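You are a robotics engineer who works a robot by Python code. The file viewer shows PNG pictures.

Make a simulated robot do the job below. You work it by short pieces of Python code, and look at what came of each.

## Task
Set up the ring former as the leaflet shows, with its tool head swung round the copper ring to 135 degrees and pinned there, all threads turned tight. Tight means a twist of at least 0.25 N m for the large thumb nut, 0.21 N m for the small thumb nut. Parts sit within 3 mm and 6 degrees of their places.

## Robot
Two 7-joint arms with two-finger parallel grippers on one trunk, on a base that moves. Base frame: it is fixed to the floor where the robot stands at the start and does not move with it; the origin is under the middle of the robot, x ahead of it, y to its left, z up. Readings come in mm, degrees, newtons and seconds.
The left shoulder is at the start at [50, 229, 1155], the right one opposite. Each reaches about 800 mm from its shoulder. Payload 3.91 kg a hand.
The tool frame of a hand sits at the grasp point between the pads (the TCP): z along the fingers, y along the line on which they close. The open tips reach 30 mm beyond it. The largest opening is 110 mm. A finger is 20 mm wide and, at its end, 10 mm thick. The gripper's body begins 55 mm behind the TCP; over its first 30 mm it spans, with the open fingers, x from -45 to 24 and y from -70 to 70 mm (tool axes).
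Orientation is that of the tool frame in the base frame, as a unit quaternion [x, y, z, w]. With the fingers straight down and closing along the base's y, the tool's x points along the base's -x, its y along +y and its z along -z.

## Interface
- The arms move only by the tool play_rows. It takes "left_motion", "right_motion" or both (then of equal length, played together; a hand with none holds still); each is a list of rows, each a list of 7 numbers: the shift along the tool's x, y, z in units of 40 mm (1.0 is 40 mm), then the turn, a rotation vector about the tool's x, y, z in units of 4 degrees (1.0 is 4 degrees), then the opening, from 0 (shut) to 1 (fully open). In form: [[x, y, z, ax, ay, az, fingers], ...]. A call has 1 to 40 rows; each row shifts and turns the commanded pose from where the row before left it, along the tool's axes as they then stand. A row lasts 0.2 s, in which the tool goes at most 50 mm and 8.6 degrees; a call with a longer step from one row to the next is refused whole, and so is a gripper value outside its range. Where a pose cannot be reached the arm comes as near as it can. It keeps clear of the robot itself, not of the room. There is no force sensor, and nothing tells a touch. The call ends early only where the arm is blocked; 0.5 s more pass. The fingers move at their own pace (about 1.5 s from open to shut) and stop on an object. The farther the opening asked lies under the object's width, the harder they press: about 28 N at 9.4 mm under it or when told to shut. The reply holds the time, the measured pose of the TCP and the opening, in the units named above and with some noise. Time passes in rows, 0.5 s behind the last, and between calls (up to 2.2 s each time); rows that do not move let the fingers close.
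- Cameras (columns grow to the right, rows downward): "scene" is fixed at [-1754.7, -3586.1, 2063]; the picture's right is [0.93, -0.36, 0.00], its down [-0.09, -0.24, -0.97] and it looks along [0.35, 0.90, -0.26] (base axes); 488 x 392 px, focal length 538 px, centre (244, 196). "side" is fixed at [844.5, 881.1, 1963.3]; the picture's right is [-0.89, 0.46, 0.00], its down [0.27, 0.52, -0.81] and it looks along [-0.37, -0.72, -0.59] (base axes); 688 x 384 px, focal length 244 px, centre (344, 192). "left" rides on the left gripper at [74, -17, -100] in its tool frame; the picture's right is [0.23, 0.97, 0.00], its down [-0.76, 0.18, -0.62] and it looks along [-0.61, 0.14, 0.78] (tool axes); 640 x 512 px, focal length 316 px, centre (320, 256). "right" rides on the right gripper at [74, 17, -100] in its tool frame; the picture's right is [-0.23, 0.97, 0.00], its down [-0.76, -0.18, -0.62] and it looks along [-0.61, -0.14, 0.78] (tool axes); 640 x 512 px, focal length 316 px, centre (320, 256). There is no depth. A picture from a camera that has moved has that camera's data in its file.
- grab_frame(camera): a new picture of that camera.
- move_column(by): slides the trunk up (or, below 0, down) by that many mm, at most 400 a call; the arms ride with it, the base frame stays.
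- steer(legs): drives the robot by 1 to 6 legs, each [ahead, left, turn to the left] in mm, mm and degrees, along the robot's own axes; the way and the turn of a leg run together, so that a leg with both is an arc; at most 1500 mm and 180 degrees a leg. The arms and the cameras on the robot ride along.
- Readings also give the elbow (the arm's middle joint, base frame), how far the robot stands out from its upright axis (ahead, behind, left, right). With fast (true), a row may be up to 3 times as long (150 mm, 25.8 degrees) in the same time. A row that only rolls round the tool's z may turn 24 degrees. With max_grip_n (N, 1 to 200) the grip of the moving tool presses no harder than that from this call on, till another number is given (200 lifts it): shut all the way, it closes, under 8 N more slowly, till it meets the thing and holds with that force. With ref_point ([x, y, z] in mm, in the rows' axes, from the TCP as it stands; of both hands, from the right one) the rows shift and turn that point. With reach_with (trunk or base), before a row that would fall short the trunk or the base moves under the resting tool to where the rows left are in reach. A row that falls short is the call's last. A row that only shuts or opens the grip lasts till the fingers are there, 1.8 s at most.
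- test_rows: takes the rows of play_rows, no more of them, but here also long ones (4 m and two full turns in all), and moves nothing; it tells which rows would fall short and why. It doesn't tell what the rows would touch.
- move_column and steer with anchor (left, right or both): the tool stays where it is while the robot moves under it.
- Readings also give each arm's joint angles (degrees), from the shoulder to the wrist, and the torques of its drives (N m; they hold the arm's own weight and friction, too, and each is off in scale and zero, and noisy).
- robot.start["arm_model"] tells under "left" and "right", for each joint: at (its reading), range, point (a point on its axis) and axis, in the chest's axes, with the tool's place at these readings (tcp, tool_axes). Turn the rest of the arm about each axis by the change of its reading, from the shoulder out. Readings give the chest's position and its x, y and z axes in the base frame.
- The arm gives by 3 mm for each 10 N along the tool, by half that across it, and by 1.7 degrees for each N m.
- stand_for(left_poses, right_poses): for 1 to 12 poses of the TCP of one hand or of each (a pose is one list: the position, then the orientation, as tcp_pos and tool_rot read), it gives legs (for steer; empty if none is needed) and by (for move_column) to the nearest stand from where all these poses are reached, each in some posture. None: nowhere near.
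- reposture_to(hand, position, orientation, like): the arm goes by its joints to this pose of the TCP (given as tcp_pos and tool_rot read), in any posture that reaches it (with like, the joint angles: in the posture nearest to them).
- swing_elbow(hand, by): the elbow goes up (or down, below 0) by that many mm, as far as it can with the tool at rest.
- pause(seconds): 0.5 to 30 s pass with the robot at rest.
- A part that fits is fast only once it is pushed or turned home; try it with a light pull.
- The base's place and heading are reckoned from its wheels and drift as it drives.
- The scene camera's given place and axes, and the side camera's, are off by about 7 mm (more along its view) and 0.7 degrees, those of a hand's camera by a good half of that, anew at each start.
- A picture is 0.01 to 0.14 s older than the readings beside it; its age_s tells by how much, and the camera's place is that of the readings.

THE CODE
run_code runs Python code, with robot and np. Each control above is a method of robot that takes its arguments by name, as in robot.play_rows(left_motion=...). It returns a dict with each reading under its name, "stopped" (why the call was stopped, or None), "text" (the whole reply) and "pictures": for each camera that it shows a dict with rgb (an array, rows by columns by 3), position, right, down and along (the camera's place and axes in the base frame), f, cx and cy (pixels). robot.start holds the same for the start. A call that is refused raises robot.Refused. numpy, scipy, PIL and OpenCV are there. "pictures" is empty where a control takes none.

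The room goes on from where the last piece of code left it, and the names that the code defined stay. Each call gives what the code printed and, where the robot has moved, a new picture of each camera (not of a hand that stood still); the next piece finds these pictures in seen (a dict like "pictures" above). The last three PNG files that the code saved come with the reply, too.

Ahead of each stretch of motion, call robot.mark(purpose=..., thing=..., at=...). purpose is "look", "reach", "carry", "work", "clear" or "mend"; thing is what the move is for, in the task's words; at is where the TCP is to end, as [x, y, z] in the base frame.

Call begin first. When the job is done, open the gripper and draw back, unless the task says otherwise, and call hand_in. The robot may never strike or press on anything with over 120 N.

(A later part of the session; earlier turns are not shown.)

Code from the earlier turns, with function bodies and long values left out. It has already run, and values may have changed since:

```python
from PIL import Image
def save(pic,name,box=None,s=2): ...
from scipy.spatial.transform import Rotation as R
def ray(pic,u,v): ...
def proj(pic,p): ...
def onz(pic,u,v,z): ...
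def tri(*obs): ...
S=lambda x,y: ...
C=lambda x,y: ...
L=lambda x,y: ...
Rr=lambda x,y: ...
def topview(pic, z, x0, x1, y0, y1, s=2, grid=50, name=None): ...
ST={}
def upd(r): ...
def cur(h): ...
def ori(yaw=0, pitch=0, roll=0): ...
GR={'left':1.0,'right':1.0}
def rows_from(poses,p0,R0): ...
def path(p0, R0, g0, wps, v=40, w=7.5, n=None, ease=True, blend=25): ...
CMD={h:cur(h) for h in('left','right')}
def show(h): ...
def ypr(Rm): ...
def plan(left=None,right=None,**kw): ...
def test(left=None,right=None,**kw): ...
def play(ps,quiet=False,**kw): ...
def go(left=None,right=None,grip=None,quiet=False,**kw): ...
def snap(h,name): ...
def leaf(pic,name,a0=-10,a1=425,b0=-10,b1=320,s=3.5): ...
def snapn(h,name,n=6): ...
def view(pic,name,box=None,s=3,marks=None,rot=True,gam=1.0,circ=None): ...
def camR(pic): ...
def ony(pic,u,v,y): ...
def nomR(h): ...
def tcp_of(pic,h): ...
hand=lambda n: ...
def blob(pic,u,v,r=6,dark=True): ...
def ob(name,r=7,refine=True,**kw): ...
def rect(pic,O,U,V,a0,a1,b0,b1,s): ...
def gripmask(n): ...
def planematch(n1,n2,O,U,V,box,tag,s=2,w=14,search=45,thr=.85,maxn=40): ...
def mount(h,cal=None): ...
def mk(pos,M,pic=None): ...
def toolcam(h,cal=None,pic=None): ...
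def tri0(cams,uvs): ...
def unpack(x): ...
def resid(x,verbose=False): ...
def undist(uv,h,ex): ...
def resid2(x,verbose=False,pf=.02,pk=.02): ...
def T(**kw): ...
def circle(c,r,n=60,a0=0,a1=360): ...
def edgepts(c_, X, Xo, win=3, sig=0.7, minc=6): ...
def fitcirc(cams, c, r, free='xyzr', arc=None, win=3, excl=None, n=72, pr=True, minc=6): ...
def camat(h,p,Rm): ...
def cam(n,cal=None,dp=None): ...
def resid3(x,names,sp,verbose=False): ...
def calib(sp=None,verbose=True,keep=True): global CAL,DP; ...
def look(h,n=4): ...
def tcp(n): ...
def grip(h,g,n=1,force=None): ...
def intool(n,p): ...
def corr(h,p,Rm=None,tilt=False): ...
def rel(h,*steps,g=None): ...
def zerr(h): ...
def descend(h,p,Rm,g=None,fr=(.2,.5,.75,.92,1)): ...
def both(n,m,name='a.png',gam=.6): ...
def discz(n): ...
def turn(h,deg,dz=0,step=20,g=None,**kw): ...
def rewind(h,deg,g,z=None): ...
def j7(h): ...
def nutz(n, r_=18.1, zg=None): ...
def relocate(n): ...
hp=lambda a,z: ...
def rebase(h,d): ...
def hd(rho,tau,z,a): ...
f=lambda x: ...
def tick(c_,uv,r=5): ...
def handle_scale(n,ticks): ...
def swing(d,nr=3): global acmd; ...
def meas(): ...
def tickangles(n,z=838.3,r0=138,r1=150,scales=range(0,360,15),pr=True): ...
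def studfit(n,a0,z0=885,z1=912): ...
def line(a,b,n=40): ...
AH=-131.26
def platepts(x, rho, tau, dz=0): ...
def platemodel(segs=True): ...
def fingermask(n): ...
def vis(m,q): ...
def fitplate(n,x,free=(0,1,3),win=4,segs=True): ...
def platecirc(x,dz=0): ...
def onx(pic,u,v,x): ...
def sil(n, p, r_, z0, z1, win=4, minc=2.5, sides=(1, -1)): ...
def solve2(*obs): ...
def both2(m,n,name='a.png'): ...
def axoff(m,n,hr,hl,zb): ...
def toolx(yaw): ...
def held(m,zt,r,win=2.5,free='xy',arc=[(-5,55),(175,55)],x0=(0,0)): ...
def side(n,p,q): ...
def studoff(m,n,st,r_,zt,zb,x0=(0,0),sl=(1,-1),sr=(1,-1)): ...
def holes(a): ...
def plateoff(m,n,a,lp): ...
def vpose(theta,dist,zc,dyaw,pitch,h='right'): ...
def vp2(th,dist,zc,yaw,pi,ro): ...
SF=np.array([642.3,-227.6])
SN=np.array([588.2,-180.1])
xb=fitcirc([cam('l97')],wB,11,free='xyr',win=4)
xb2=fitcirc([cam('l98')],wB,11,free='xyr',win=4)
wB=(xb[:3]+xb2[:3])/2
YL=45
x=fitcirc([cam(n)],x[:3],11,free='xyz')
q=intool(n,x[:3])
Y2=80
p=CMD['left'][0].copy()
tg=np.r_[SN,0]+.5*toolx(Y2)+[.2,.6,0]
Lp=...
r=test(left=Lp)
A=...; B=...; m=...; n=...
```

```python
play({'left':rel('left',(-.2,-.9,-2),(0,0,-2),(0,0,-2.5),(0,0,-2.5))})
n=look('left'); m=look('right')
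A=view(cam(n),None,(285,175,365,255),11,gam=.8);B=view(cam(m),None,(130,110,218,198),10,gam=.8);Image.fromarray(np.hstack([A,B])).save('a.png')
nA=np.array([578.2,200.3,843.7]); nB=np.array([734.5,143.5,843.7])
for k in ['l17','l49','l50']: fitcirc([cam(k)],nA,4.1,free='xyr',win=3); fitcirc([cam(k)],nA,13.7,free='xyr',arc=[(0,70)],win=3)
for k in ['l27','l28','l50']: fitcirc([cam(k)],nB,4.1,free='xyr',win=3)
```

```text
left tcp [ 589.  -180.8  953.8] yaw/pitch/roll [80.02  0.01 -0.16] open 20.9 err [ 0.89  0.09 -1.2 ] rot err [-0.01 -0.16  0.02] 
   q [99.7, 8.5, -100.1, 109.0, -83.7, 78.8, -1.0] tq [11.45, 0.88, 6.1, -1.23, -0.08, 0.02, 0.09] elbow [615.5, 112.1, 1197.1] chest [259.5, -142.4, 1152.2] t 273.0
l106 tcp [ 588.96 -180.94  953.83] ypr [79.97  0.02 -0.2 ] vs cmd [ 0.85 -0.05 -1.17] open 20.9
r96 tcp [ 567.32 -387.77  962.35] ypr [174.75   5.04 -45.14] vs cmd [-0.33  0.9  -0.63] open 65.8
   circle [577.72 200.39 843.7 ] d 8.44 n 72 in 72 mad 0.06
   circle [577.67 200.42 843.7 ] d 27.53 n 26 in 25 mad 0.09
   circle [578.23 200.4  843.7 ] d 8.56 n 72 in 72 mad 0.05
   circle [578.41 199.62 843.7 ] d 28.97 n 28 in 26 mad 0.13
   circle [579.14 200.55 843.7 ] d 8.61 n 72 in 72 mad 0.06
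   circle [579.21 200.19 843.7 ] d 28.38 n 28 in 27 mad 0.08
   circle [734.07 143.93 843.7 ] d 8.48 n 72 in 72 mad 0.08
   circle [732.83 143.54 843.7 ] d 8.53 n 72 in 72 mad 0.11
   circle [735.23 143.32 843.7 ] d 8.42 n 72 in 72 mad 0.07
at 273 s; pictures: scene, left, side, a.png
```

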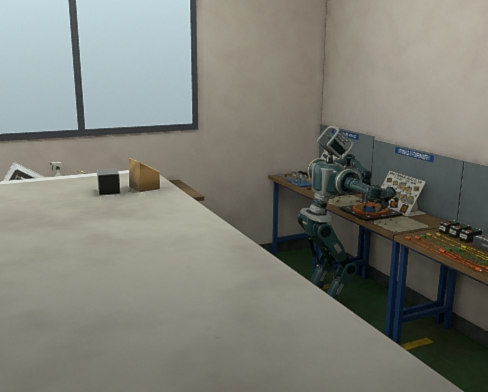

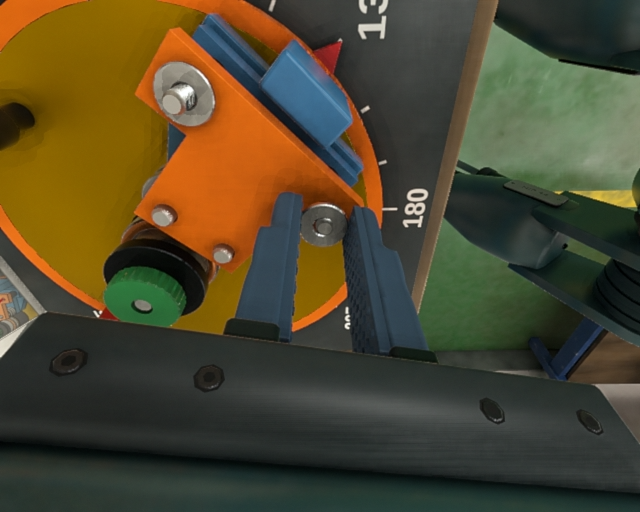

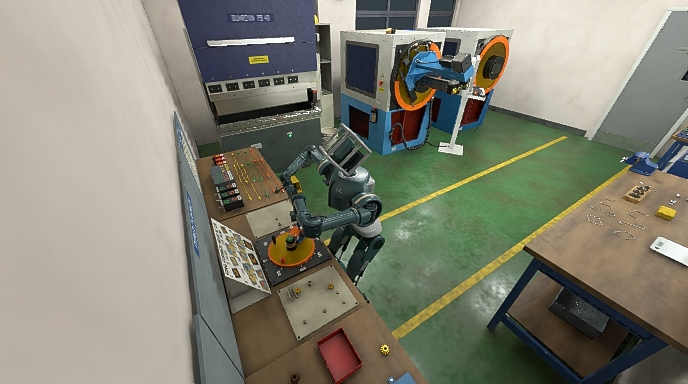

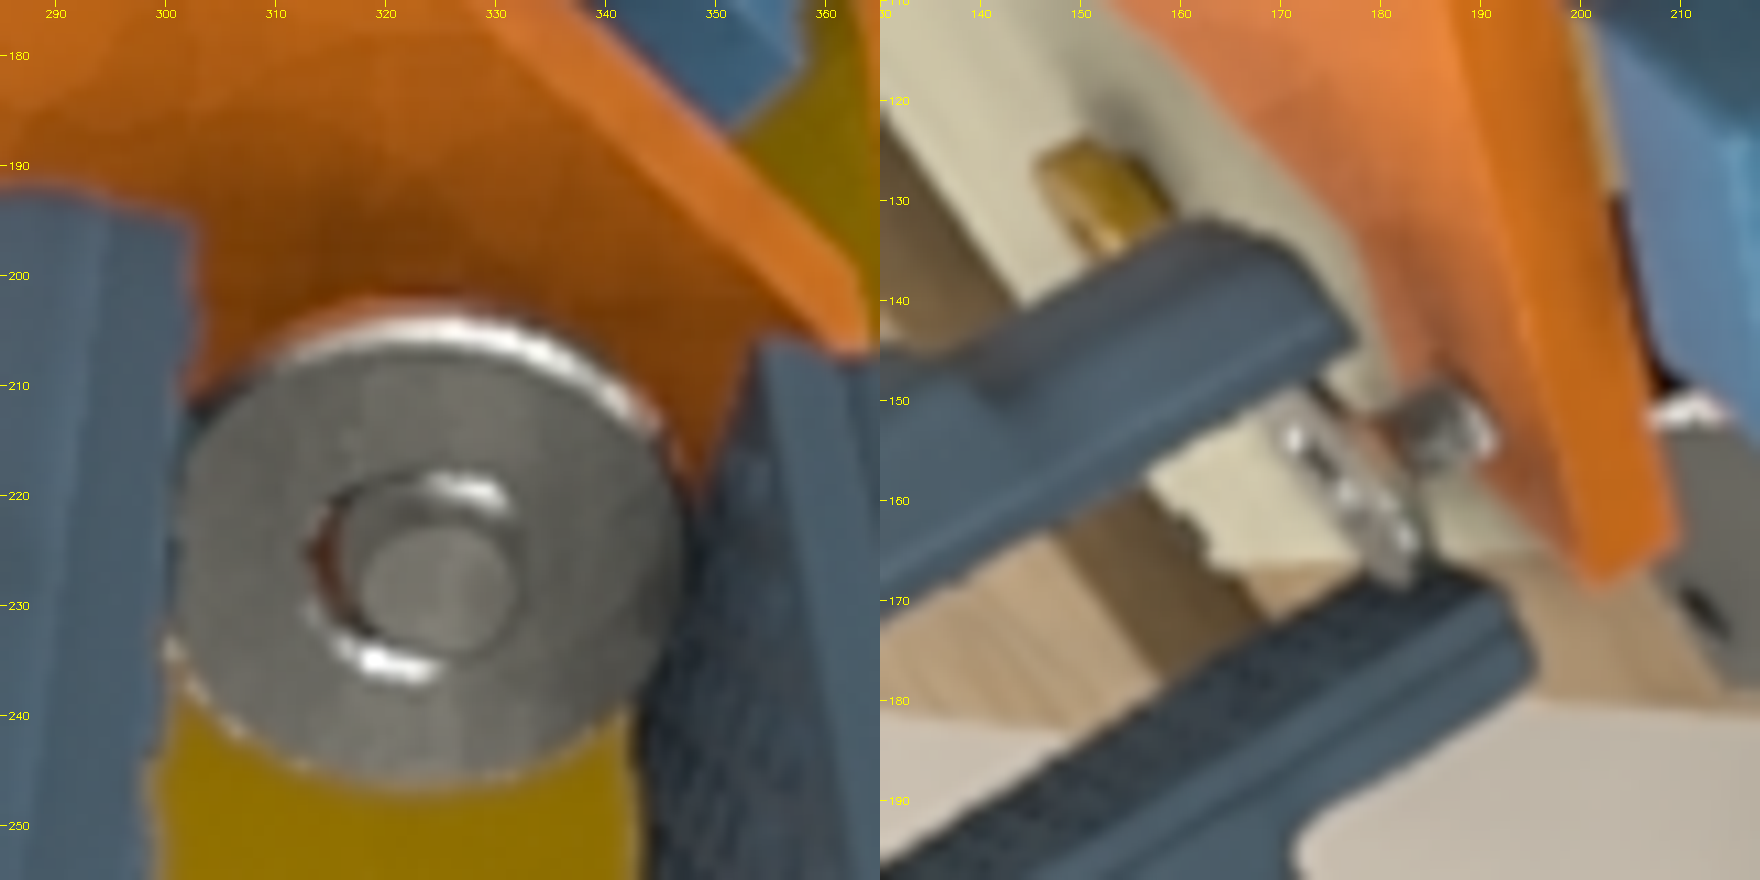

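```python
play({'left':rel('left',(-.3,0,-2.5),(0,0,-2.5),(0,0,-1.3))})
robot.mark(purpose='clear',thing='second silver washer',at=[588,-180.9,985])
p=CMD['left'][0].copy()
play({'left':[(p,ori(Y2),.27)]},quiet=True)
YL=160; tg=nA+[0,0,0]
robot.mark(purpose='reach',thing='small thumb nut',at=[tg[0],tg[1],863.5])
go(left=[(p+[0,0,10],ori(Y2),.27),(p+[0,0,28],ori(Y2),.27),((587,-155,990),ori(86),.3),((581,70,972),ori(135),.37),((tg[0],tg[1]-12,916),ori(YL-2),.37),((tg[0],tg[1],894),ori(YL),.37),((tg[0],tg[1],885),ori(YL),.37)])
m=look('right'); n=look('left')
x=fitcirc([cam(n)],nA,4.2,free='xyr',win=4); print(intool(n,x[:3]))
A=view(cam(m),None,(100,20,260,190),5,gam=.8);B=view(cam(n),None,(250,130,420,300),5);Image.fromarray(np.hstack([A,B])).save('a.png')
```

```text
left tcp [ 587.4 -180.4  947.7] yaw/pitch/roll [80.02  0.01 -0.16] open 20.9 err [-0.41  0.49 -1.  ] rot err [-0.01 -0.16  0.02] 
   q [99.1, 8.4, -100.7, 108.9, -84.5, 78.3, -0.9] tq [11.71, 0.48, 6.53, -1.45, -0.01, 0.07, 0.06] elbow [615.0, 113.8, 1196.8] chest [259.5, -142.5, 1152.2] t 273.8
left tcp [578.9 200.4 883.8] yaw/pitch/roll [160.08  -0.     0.  ] open 40.3 err [ 0.7  0.1 -1.2] rot err [-0.   -0.    0.08] 
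   q [96.2, 83.8, -113.6, 128.1, -100.4, 76.0, 25.4] tq [5.46, -1.34, 5.48, 0.24, 0.12, 0.05, -0.03] elbow [359.1, 393.7, 1150.8] chest [258.9, -142.2, 1151.4] t 277.7
r97 tcp [ 567.32 -387.86  962.36] ypr [174.74   5.05 -45.14] vs cmd [-0.33  0.8  -0.63] open 65.8
l107 tcp [578.45 200.44 883.86] ypr [159.98   0.12   0.02] vs cmd [ 0.25  0.14 -1.14] open 40.3
   circle [577.44 200.69 843.7 ] d 8.45 n 72 in 72 mad 0.05
[-0.95  0.1  40.16]
at 278 s; pictures: scene, left, side, a.png
```

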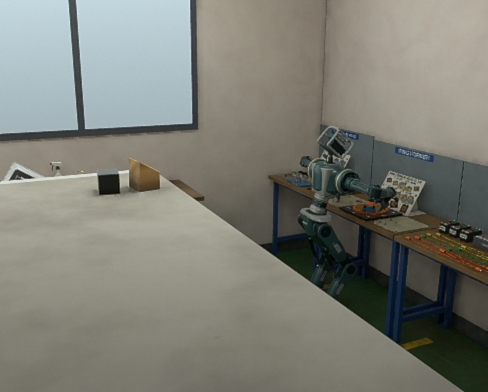

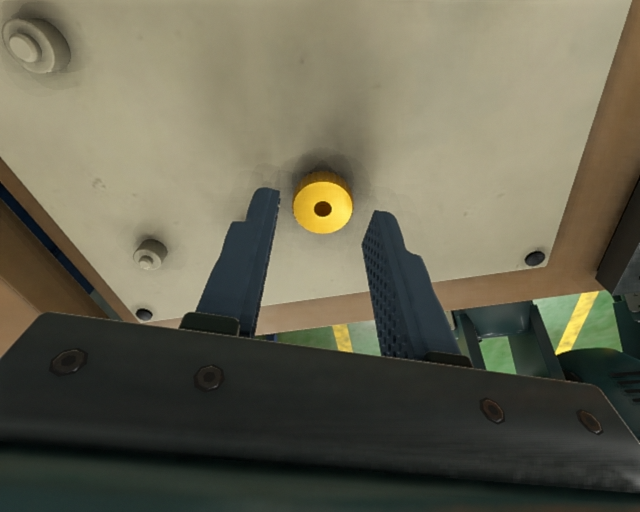

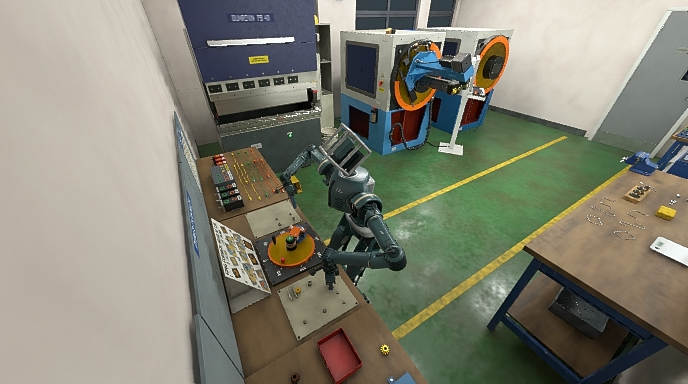

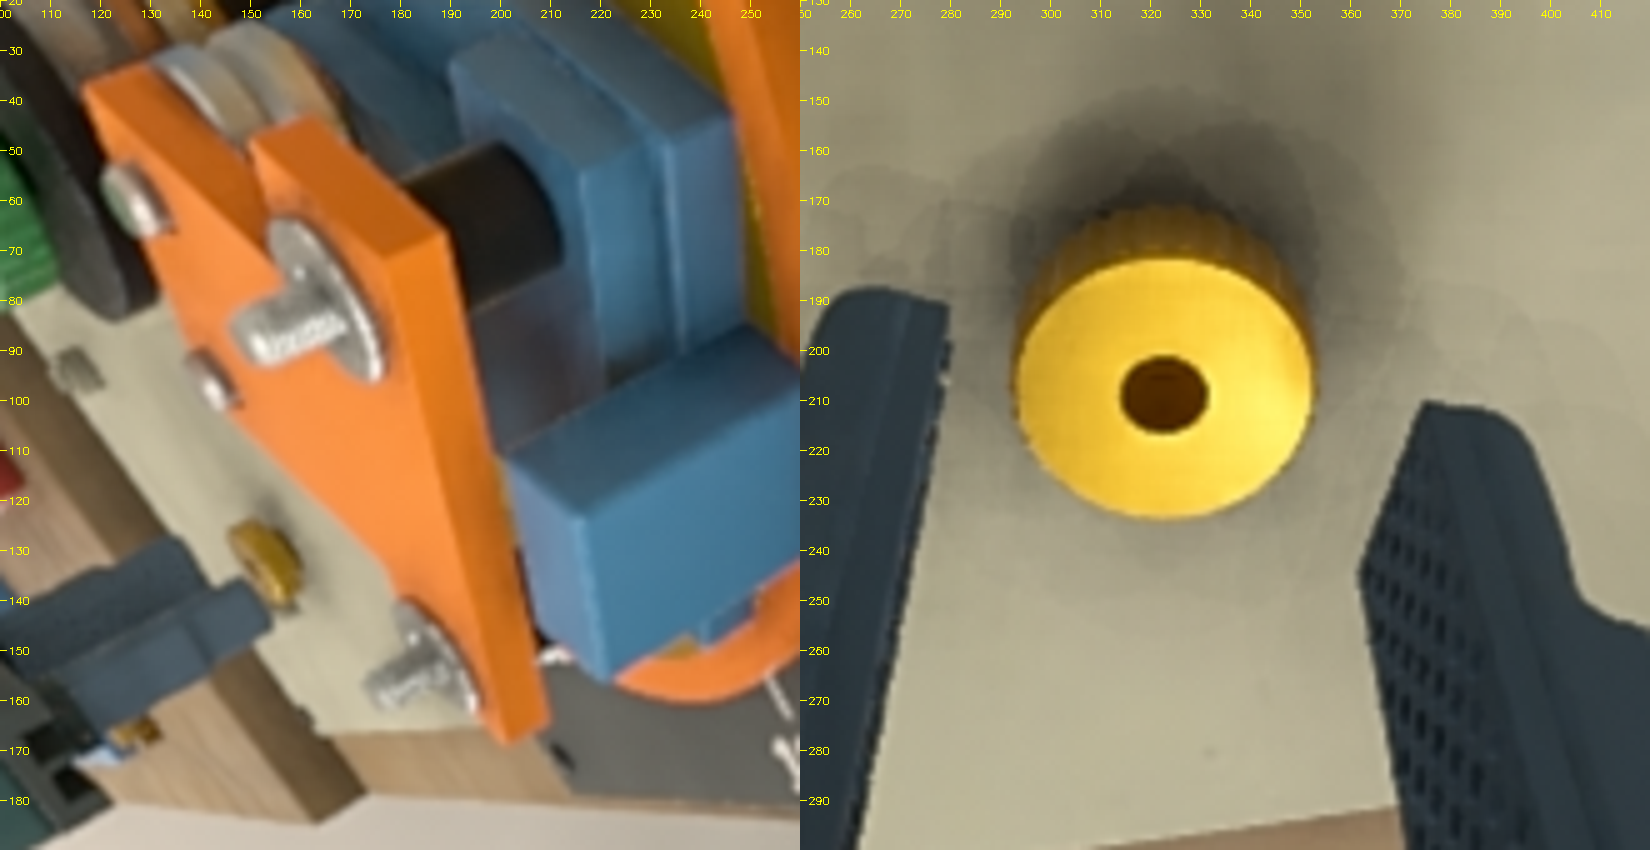

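```python
descend('left',CMD['left'][0]+ori(YL).apply([-.9,.1,21.2]),ori(YL),fr=(.35,.7,.92,1))
n=look('left')
x=fitcirc([cam(n)],x[:3],4.2,free='xyr',win=4); x2=fitcirc([cam(n)],x[:3],14,free='xyr',arc=[(0,100)],win=3); q=intool(n,x[:3]); print(q,zerr('left'))
if abs(q[1])<1.3 and abs(q[0])<.8 and 17<q[2]<21:
    grip('left',0); n=look('left')
view(cam(n),'a.png',(265,170,385,280),8,gam=.8)
```

```text
left tcp [577.4 200.8 864.2] yaw/pitch/roll [160.08  -0.02   0.11] open 40.3 err [0.08 0.29 0.4 ] rot err [-0.11  0.02  0.08] 
   q [93.4, 82.9, -115.0, 127.0, -103.0, 72.6, 26.0] tq [5.66, -0.79, 5.43, 0.54, 0.01, 0.04, 0.04] elbow [367.3, 393.4, 1146.9] chest [258.9, -142.2, 1151.3] t 278.8
l108 tcp [577.23 200.84 863.31] ypr [159.97   0.14  -0.02] vs cmd [-0.09  0.33 -0.49] open 40.3
   circle [577.81 200.83 843.7 ] d 8.47 n 72 in 72 mad 0.05
   circle [577.83 200.8  843.7 ] d 28.21 n 40 in 39 mad 0.08
[ 0.6  -0.18 19.61] 0.40000000000009095
left tcp [577.4 200.9 864.2] yaw/pitch/roll [160.08  -0.     0.  ] open 29.1 err [0.08 0.39 0.4 ] rot err [-0.   -0.    0.08] 
   q [93.4, 82.8, -115.0, 127.0, -103.0, 72.6, 26.0] tq [5.93, -0.44, 5.6, 0.92, 0.04, 0.14, 0.06] elbow [367.3, 393.4, 1146.9] chest [258.9, -142.2, 1151.3] t 279.6
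l109 tcp [577.23 200.95 863.31] ypr [159.97   0.14  -0.04] vs cmd [-0.09  0.44 -0.49] open 29.1
at 280 s; pictures: scene, left, side, a.png
```

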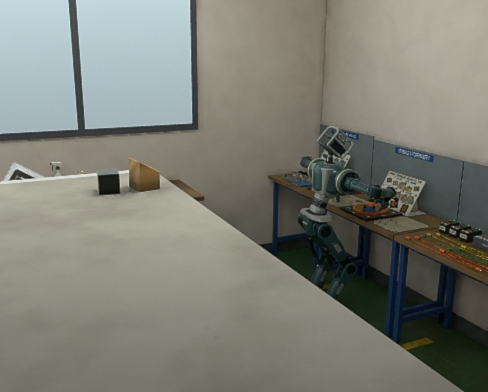

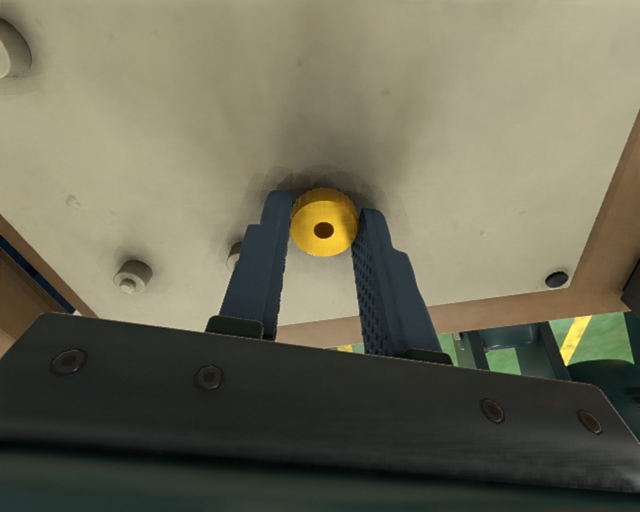

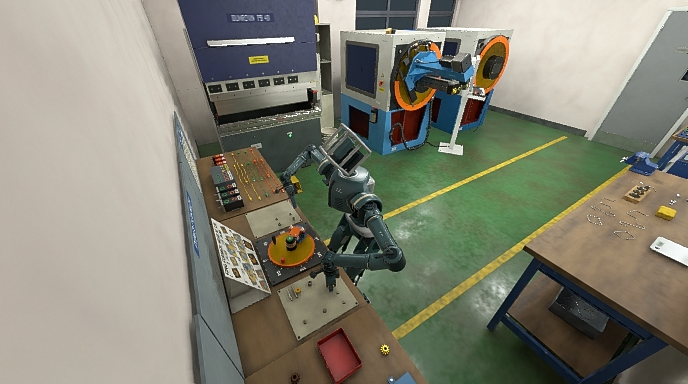

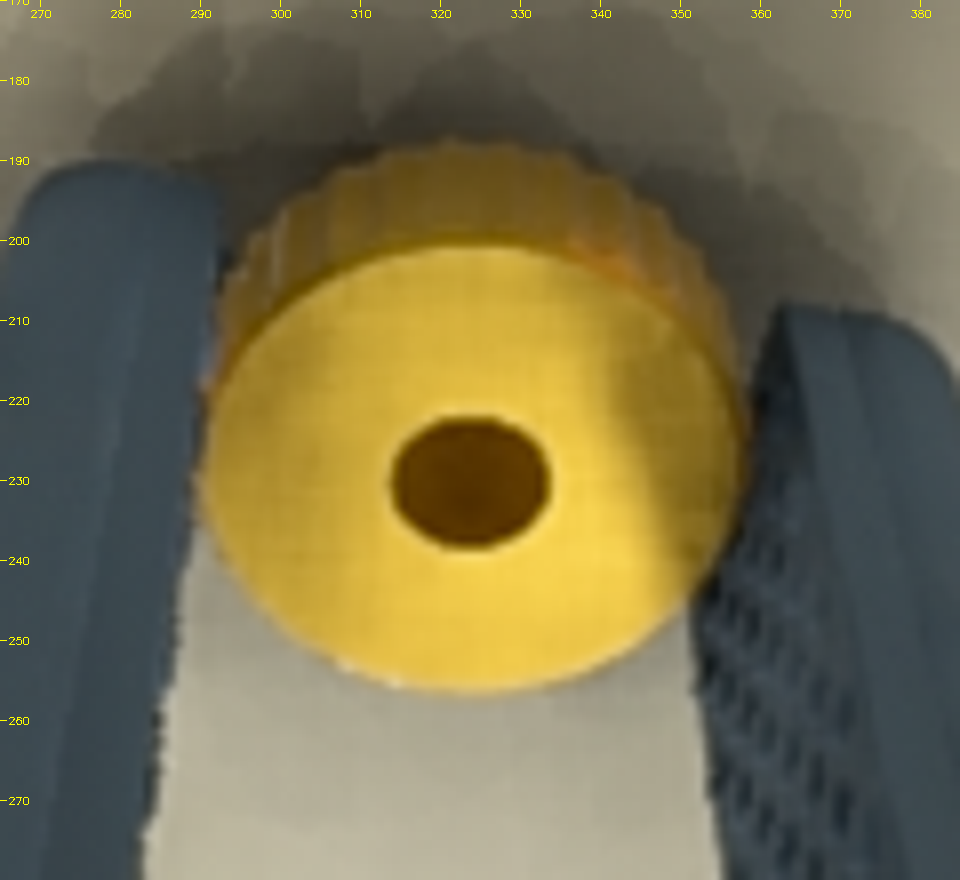

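```python
Y2=253; p=CMD['left'][0].copy(); tg=np.r_[SF,0]-.5*toolx(Y2)+[.2,.5,0]
Lp=[(p+[0,0,8],ori(YL),0),(p+[0,-3,32],ori(YL),0),((594,90,966),ori(185),0),((634,-165,998),ori(242),0),((tg[0]-1,tg[1]+7,992),ori(Y2),0),((tg[0],tg[1],980),ori(Y2),0),((tg[0],tg[1],973.5),ori(Y2),0)]
r=test(left=Lp)
if 'every' in r['text']:
    robot.mark(purpose='carry',thing='small thumb nut',at=[642.3,-227.6,960])
    go(left=Lp)
    n=look('left'); m=look('right')
    wi=held(n,19.8,4.2,x0=(.5,0),arc=None,free='xyr')
    A=view(cam(n),None,(275,160,375,270),8,gam=.8,circ=[circle(np.r_[wi[:2],919],11,36),circle(np.r_[wi[:2],919],4,24)]);B=view(cam(m),None,(95,45,193,133),10,gam=.8);Image.fromarray(np.hstack([A,B])).save('a.png')
```

```text
every row is in reach
left tcp [ 644.  -228.5  972.4] yaw/pitch/roll [-106.83    0.18   -0.14] open 29.1 err [ 1.65 -0.92 -1.1 ] rot err [-0.14  0.18  0.17] 
   q [104.4, -0.6, -103.1, 89.9, -75.0, 77.1, 160.4] tq [13.03, 1.85, 6.55, -1.71, 0.01, 0.06, -0.04] elbow [608.0, 61.9, 1224.8] chest [258.9, -142.2, 1151.0] t 283.0
l110 tcp [ 643.75 -228.21  972.39] ypr [-106.82    0.24   -0.09] vs cmd [ 1.4  -0.63 -1.11] open 29.1
r98 tcp [ 567.34 -387.68  962.35] ypr [174.77   5.04 -45.13] vs cmd [-0.3   0.99 -0.63] open 65.8
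   circle [ 643.9  -227.81  952.59] d 8.55 n 72 in 72 mad 0.05
   in tool [ 0.5   0.06 19.8 ]
at 283 s; pictures: scene, left, side, a.png
```

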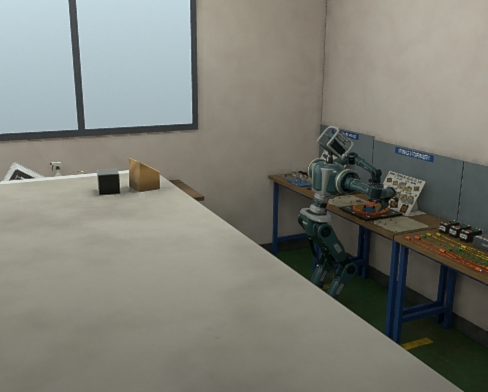

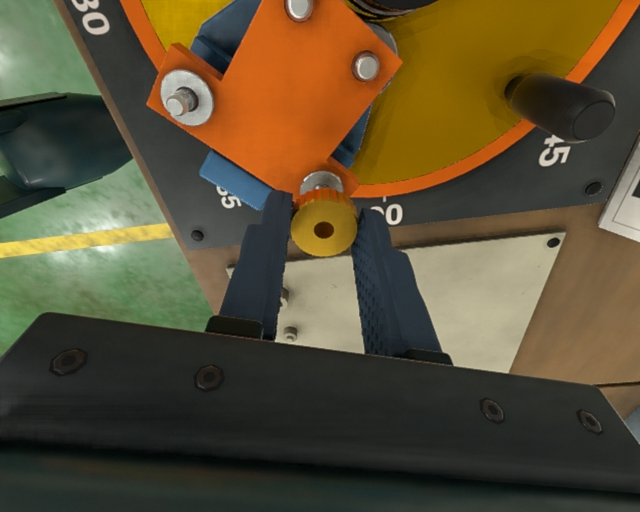

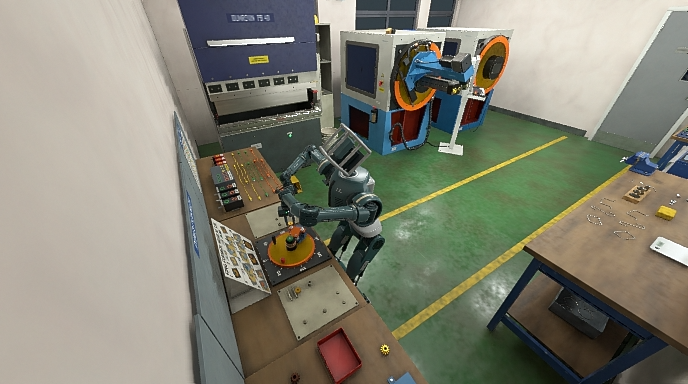

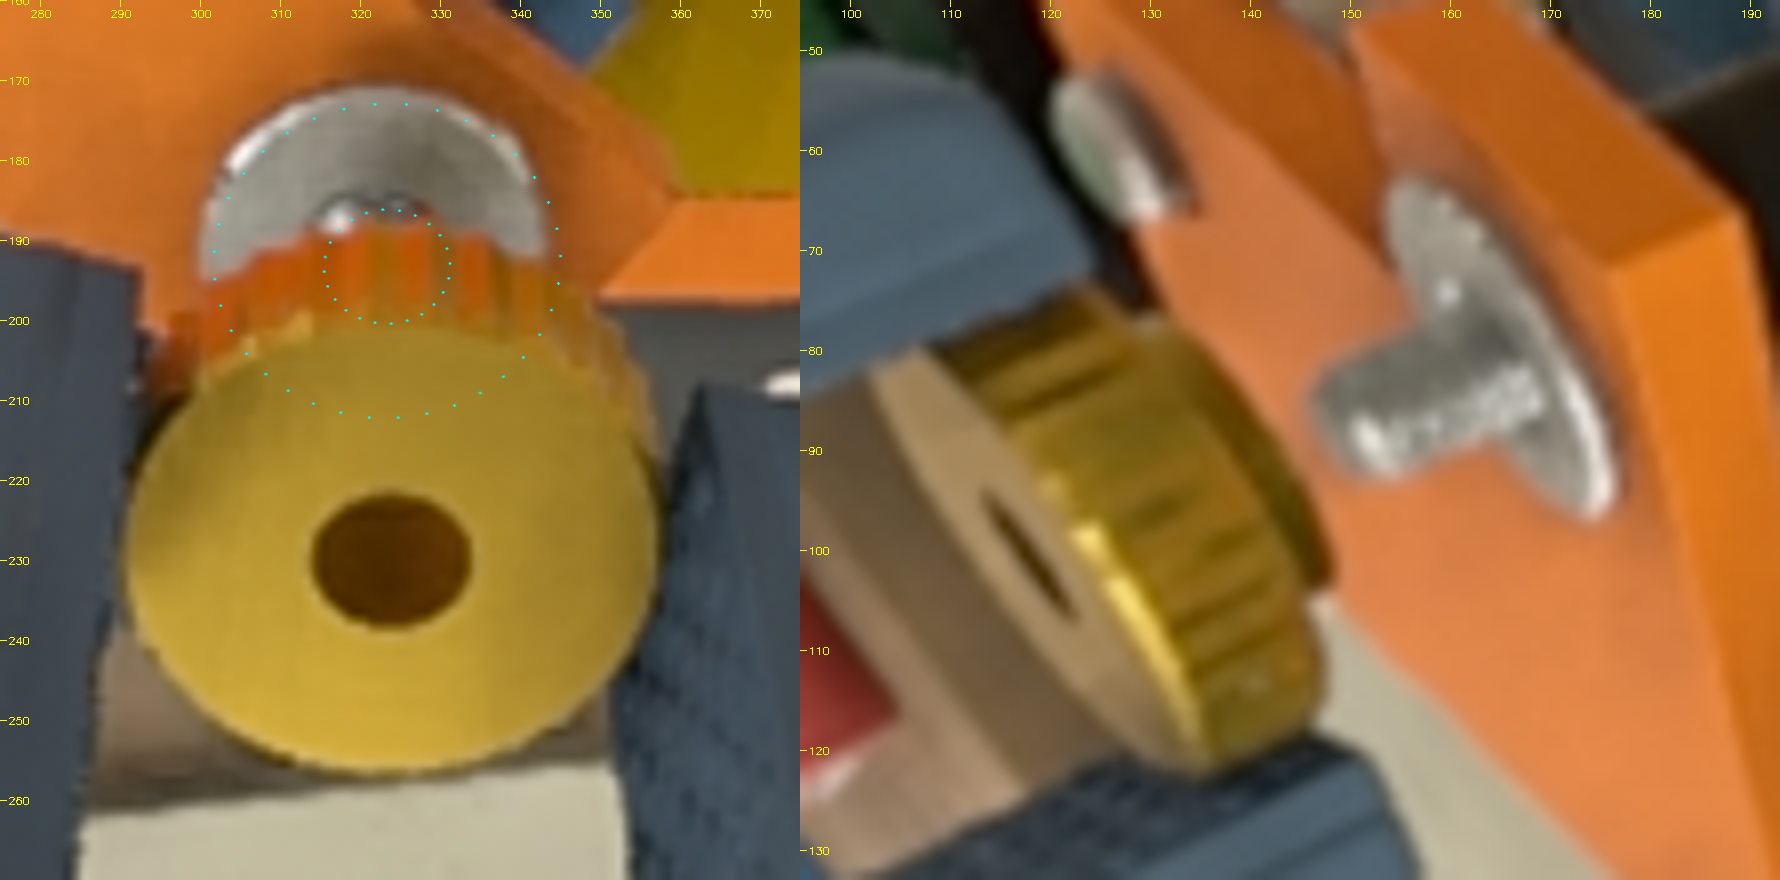

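```python
def nutoff(n,m,wi,st,uv):
    wa=fitcirc([cam(n)],np.r_[wi[:2],918.3],11,free='xy',arc=[(180,85)],win=4)
    print('left cam: washer - nut',wa[:2]-wi[:2])
    h=onz(cam(m),*uv,wi[2]); o=sil(m,st,4,922,929,win=3); s_=side(m,st,h); print('right cam: stud',o,'nut',s_[0],'move',o[0]-s_[0],'nut xy',h)
    return wa
wa=nutoff('l110','r98',wi,SF,(117.8,100.4))
pp=fitplate('l110',np.r_[hd(70,0,916.5,AH),AH],free=(0,1,3),win=3); print(holes(pp))
x=fitcirc([cam('l110')],np.r_[SN,931.5],3.3,free='xy',win=3)
```

```text
circle [ 643.25 -227.01  918.3 ] d 22.00 n 34 in 27 mad 0.17
left cam: washer - nut [-0.65  0.81]
right cam: stud (np.float64(0.6388168946144125), array([-1., -0.]), array([0.35, 0.93])) nut -0.7257959621012001 move 1.3646128567156126 nut xy [ 643.02 -222.88  952.59]
   plate [ 634.54 -182.79  916.5  -131.12] n 143 in 82 mad 0.41 | in tool [ 41.04 -21.87  55.76] yaw diff -24.30
[[ 589.1  -180.09  916.5 ]
 [ 643.34 -227.44  916.5 ]
 [ 639.54 -151.97  916.5 ]
 [ 664.4  -173.68  916.5 ]]
   circle [ 588.4  -179.89  931.5 ] d 6.60 n 58 in 36 mad 0.31
at 283 s; pictures: none, as the robot has not moved
```

```python
play({'left':rel('left',(-.5,.2,-2),(0,0,-2))})
n=look('left'); m=look('right')
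wi=held(n,19.8,4.2,x0=(.5,0),arc=None,free='xyr')
u0=proj(cam(m),np.r_[643.02,-222.88,wi[2]]); print(u0)
hh=fitcirc([cam(m)],np.r_[642.3,-222.88,wi[2]],4.25,free='xy',win=2); uv=proj(cam(m),hh[:3])
wa=nutoff(n,m,wi,SF,uv)
A=view(cam(n),None,(275,160,375,270),8,gam=.8,circ=[circle(np.r_[wi[:2],919],11,36),circle(np.r_[wi[:2],919],4,24)]);B=view(cam(m),None,(95,45,193,133),10,gam=.8,marks=[uv]);Image.fromarray(np.hstack([A,B])).save('a.png')
```

```text
left tcp [ 641.9 -226.8  969.6] yaw/pitch/roll [-106.83    0.12   -0.23] open 29.1 err [0.05 0.58 0.1 ] rot err [-0.04  0.25  0.17] 
   q [104.1, -0.6, -103.5, 90.2, -75.4, 76.7, 160.6] tq [12.86, 1.33, 6.54, -1.99, 0.02, 0.08, 0.04] elbow [609.1, 63.9, 1223.1] chest [258.9, -142.1, 1151.0] t 283.7
l111 tcp [ 642.45 -227.01  968.77] ypr [-106.77    0.05   -0.13] vs cmd [ 0.59  0.37 -0.73] open 29.1
r99 tcp [ 567.35 -387.77  962.32] ypr [174.75   5.05 -45.14] vs cmd [-0.29  0.9  -0.67] open 65.8
   circle [ 642.6  -226.55  948.97] d 8.54 n 72 in 72 mad 0.05
   in tool [ 0.5   0.06 19.8 ]
[122.83  98.19]
   circle [ 642.18 -225.08  948.97] d 8.50 n 72 in 70 mad 0.20
   circle [ 642.62 -226.64  918.3 ] d 22.00 n 34 in 31 mad 0.11
left cam: washer - nut [ 0.01 -0.08]
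right cam: stud (np.float64(0.6429477862790245), array([-1., -0.]), array([0.35, 0.93])) nut 0.11176320699314377 move 0.5311845792858807 nut xy [ 642.18 -225.08  948.97]
at 284 s; pictures: scene, left, side, a.png
```

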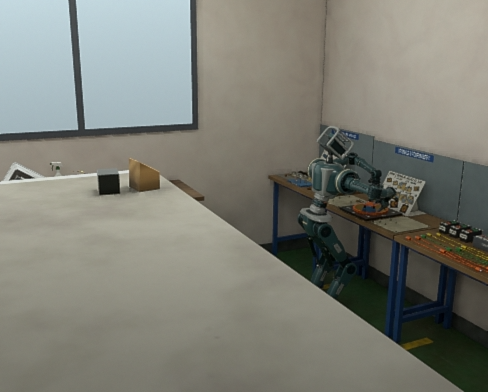

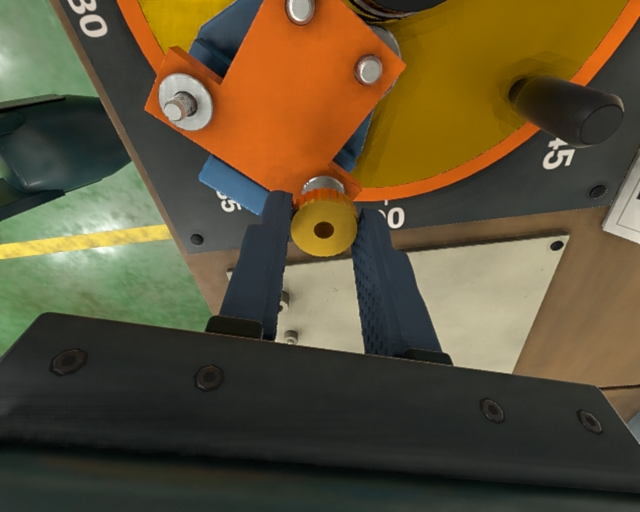

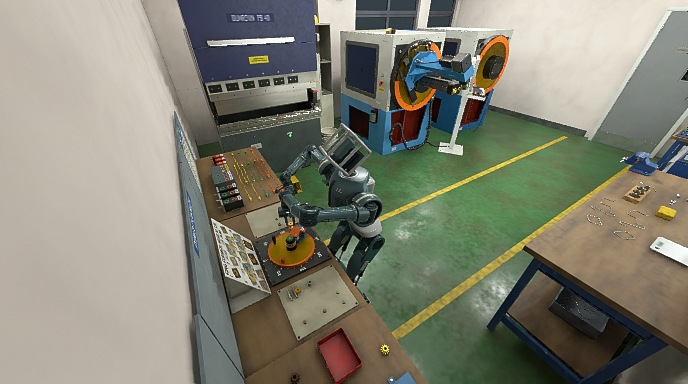

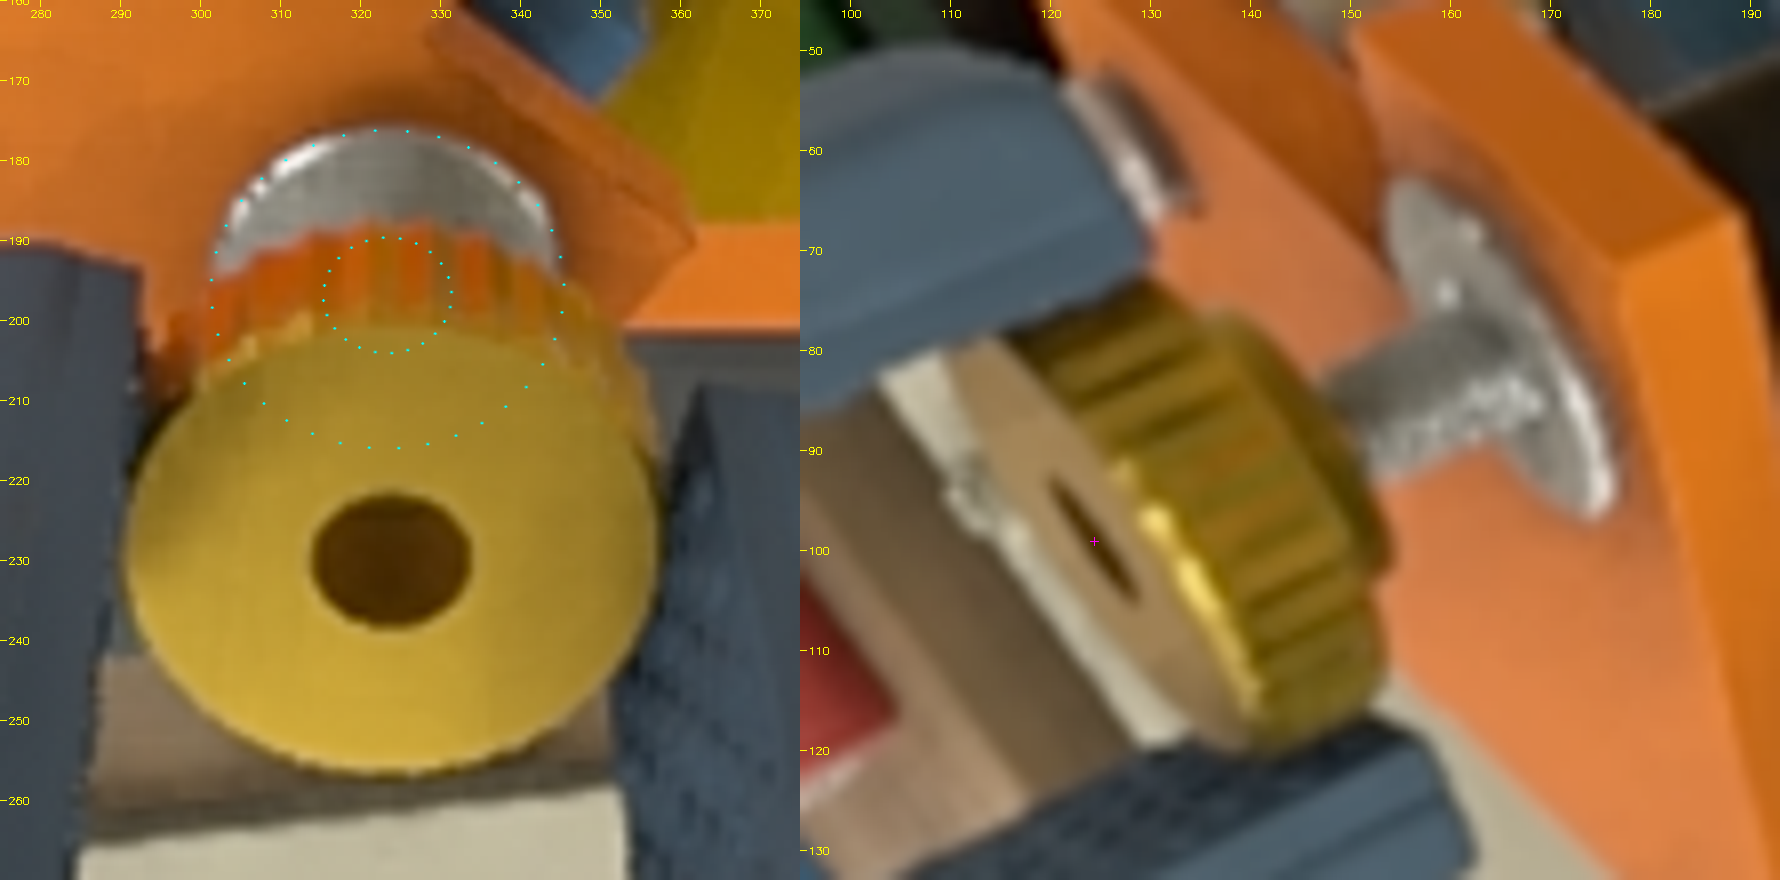

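```python
play({'left':rel('left',(-.2,0,-2),(0,0,-2),(0,0,-2))})
for i in range(2):
    if zerr('left')>0.9 or ST['left_joint torques'][0]<11.9: break
    play({'left':rel('left',(0,0,-1.5),(0,0,-1.5))})
n=look('left'); m=look('right')
def nv(n,m,box=(95,45,193,133)):
    A=view(cam(n),None,(275,160,375,270),8,gam=.8);B=view(cam(m),None,box,10,gam=.8);Image.fromarray(np.hstack([A,B])).save('a.png')
nv(n,m)
```

```text
left tcp [ 643.2 -229.   963.3] yaw/pitch/roll [-106.83    0.12   -0.23] open 29.1 err [ 1.55 -1.62 -0.2 ] rot err [-0.04  0.25  0.17] 
   q [103.5, -0.9, -104.0, 90.2, -75.9, 76.1, 160.7] tq [13.29, 1.71, 6.54, -1.9, 0.07, 0.13, 0.02] elbow [609.1, 65.1, 1219.1] chest [258.9, -142.2, 1151.0] t 284.7
left tcp [ 643.1 -229.   959.2] yaw/pitch/roll [-106.83    0.12   -0.23] open 29.1 err [ 1.45 -1.62 -1.3 ] rot err [-0.04  0.25  0.17] 
   q [103.2, -0.8, -104.3, 90.3, -76.2, 75.8, 160.7] tq [13.65, 1.34, 6.76, -2.69, -0.05, 0.34, 0.0] elbow [613.5, 64.2, 1219.0] chest [258.9, -142.4, 1151.0] t 285.6
left tcp [ 643.1 -229.   959.1] yaw/pitch/roll [-106.83    0.12   -0.23] open 29.1 err [ 1.45 -1.62  1.6 ] rot err [-0.04  0.25  0.17] 
   q [103.2, -0.9, -104.3, 90.2, -76.3, 75.8, 160.7] tq [11.05, 0.42, 4.85, -2.13, -0.09, -0.05, 0.05] elbow [613.5, 64.2, 1219.0] chest [258.7, -142.1, 1151.1] t 286.2
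l112 tcp [ 642.47 -228.9   958.98] ypr [-106.93    0.18   -0.12] vs cmd [ 0.82 -1.52  1.48] open 29.1
r100 tcp [ 567.22 -387.67  962.44] ypr [174.75   5.02 -45.14] vs cmd [-0.42  1.   -0.54] open 65.8
at 286 s; pictures: scene, left, side, a.png
```

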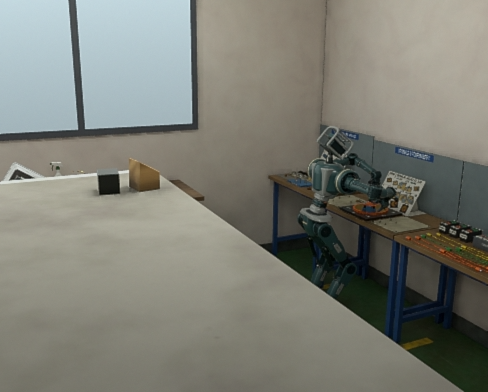

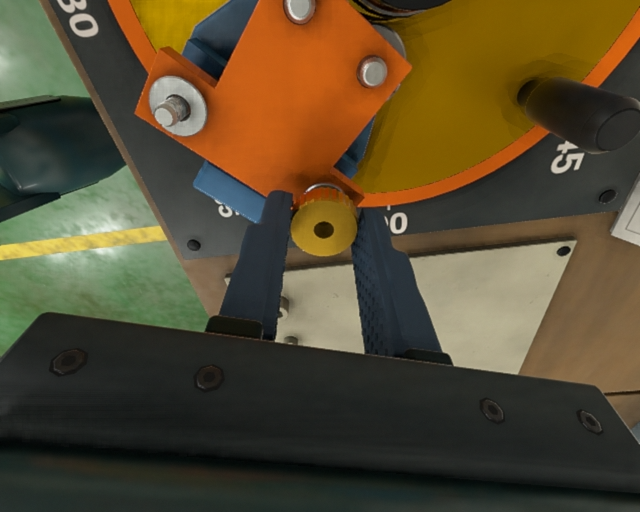

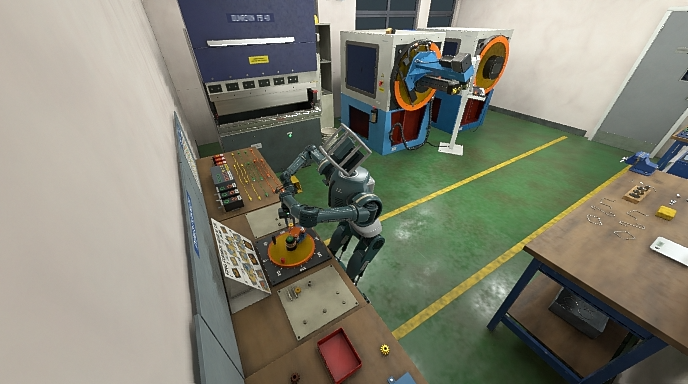

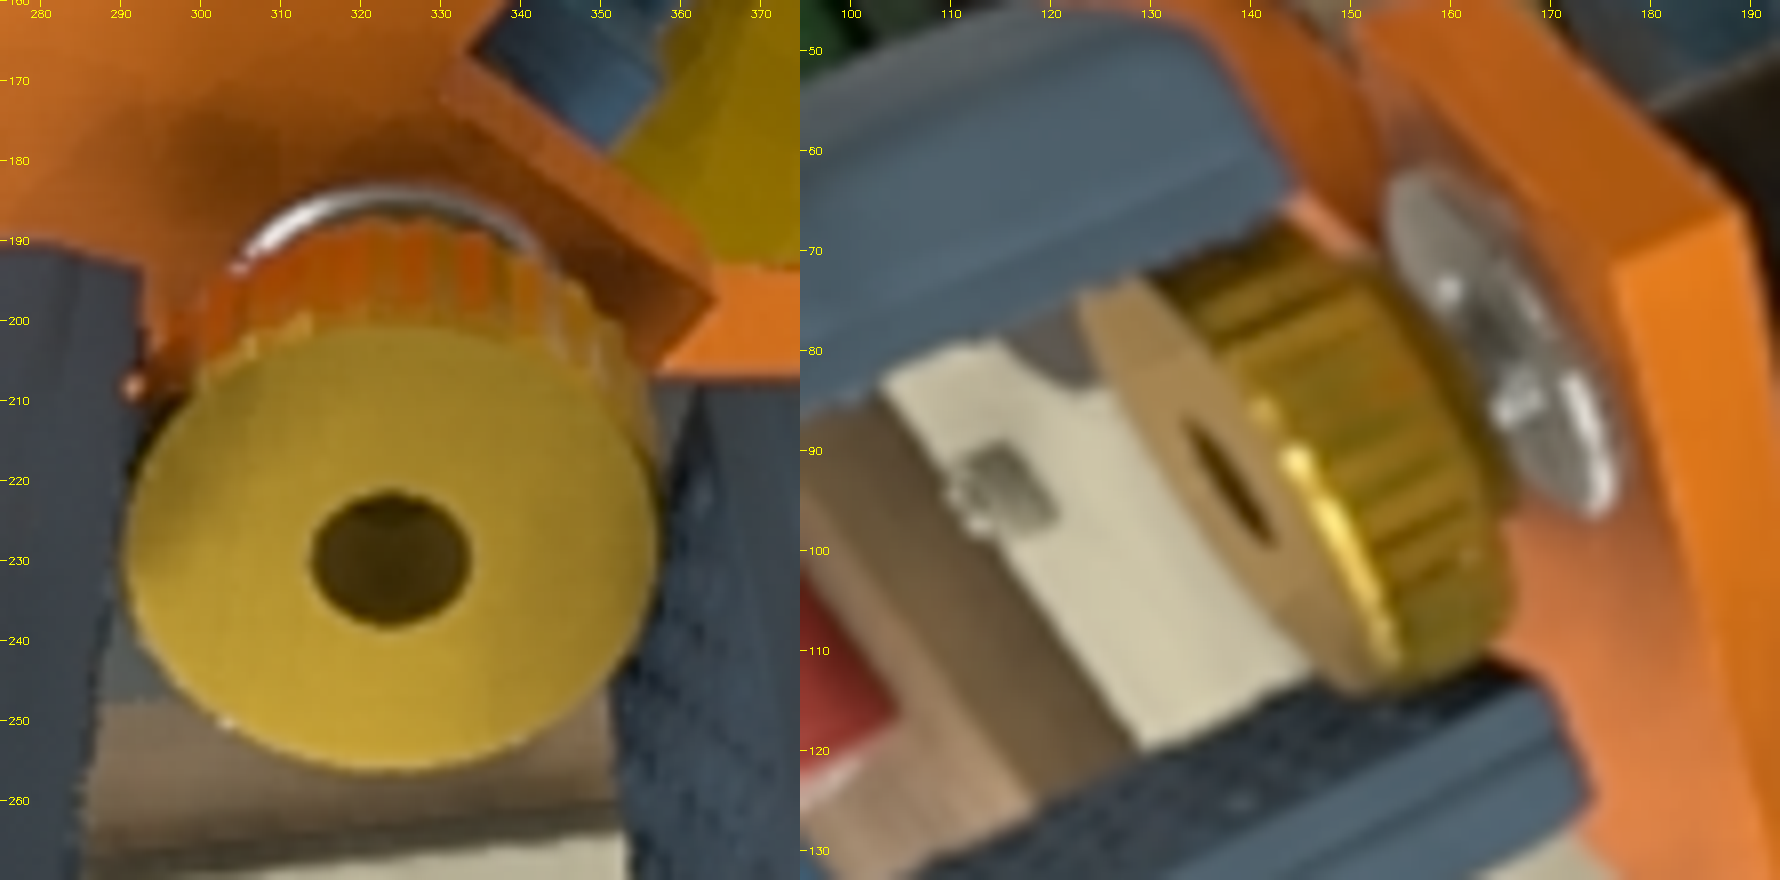

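```python
def turnc(h,deg,dz=0,step=20,off=(0,0),g=None,**kw):
    N=int(np.ceil(abs(deg)/step))+(1 if abs(deg)>2*step else 0); w=np.ones(N)
    if abs(deg)>2*step: w[0]=w[-1]=.5
    f=np.cumsum(w)/w.sum(); p,Rm=CMD[h]; o=np.r_[off,0]; c=p+Rm.apply(o); ps=[]
    for k in f:
        Rk=R.from_euler('z',deg*k,degrees=True)*Rm; ps.append((c+[0,0,dz*k]-Rk.apply(o),Rk,GR[h] if g is None else g))
    return play({h:ps},**kw)
robot.mark(purpose='work',thing='small thumb nut',at=[642.3,-227.6,955])
turnc('left',-322,dz=-.6,off=(.5,0))
n=look('left'); m=look('right'); nv(n,m)
```

```text
left tcp [ 642.7 -228.   957.9] yaw/pitch/roll [-68.97   0.06  -0.09] open 29.1 err [ 0.72 -0.63  1.  ] rot err [-0.09  0.06  0.03] 
   q [92.5, 0.9, -93.3, 90.3, -87.4, 86.5, -159.7] tq [11.56, 1.37, 5.51, -0.99, -0.08, 0.45, -0.02] elbow [618.4, 72.2, 1164.9] chest [258.7, -142.4, 1151.0] t 290.3
l113 tcp [ 642.86 -227.9   957.67] ypr [-68.89   0.11  -0.04] vs cmd [ 0.88 -0.53  0.77] open 29.1
r101 tcp [ 567.12 -387.96  962.36] ypr [174.75   5.04 -45.16] vs cmd [-0.53  0.71 -0.62] open 65.8
at 290 s; pictures: scene, left, side, a.png
```

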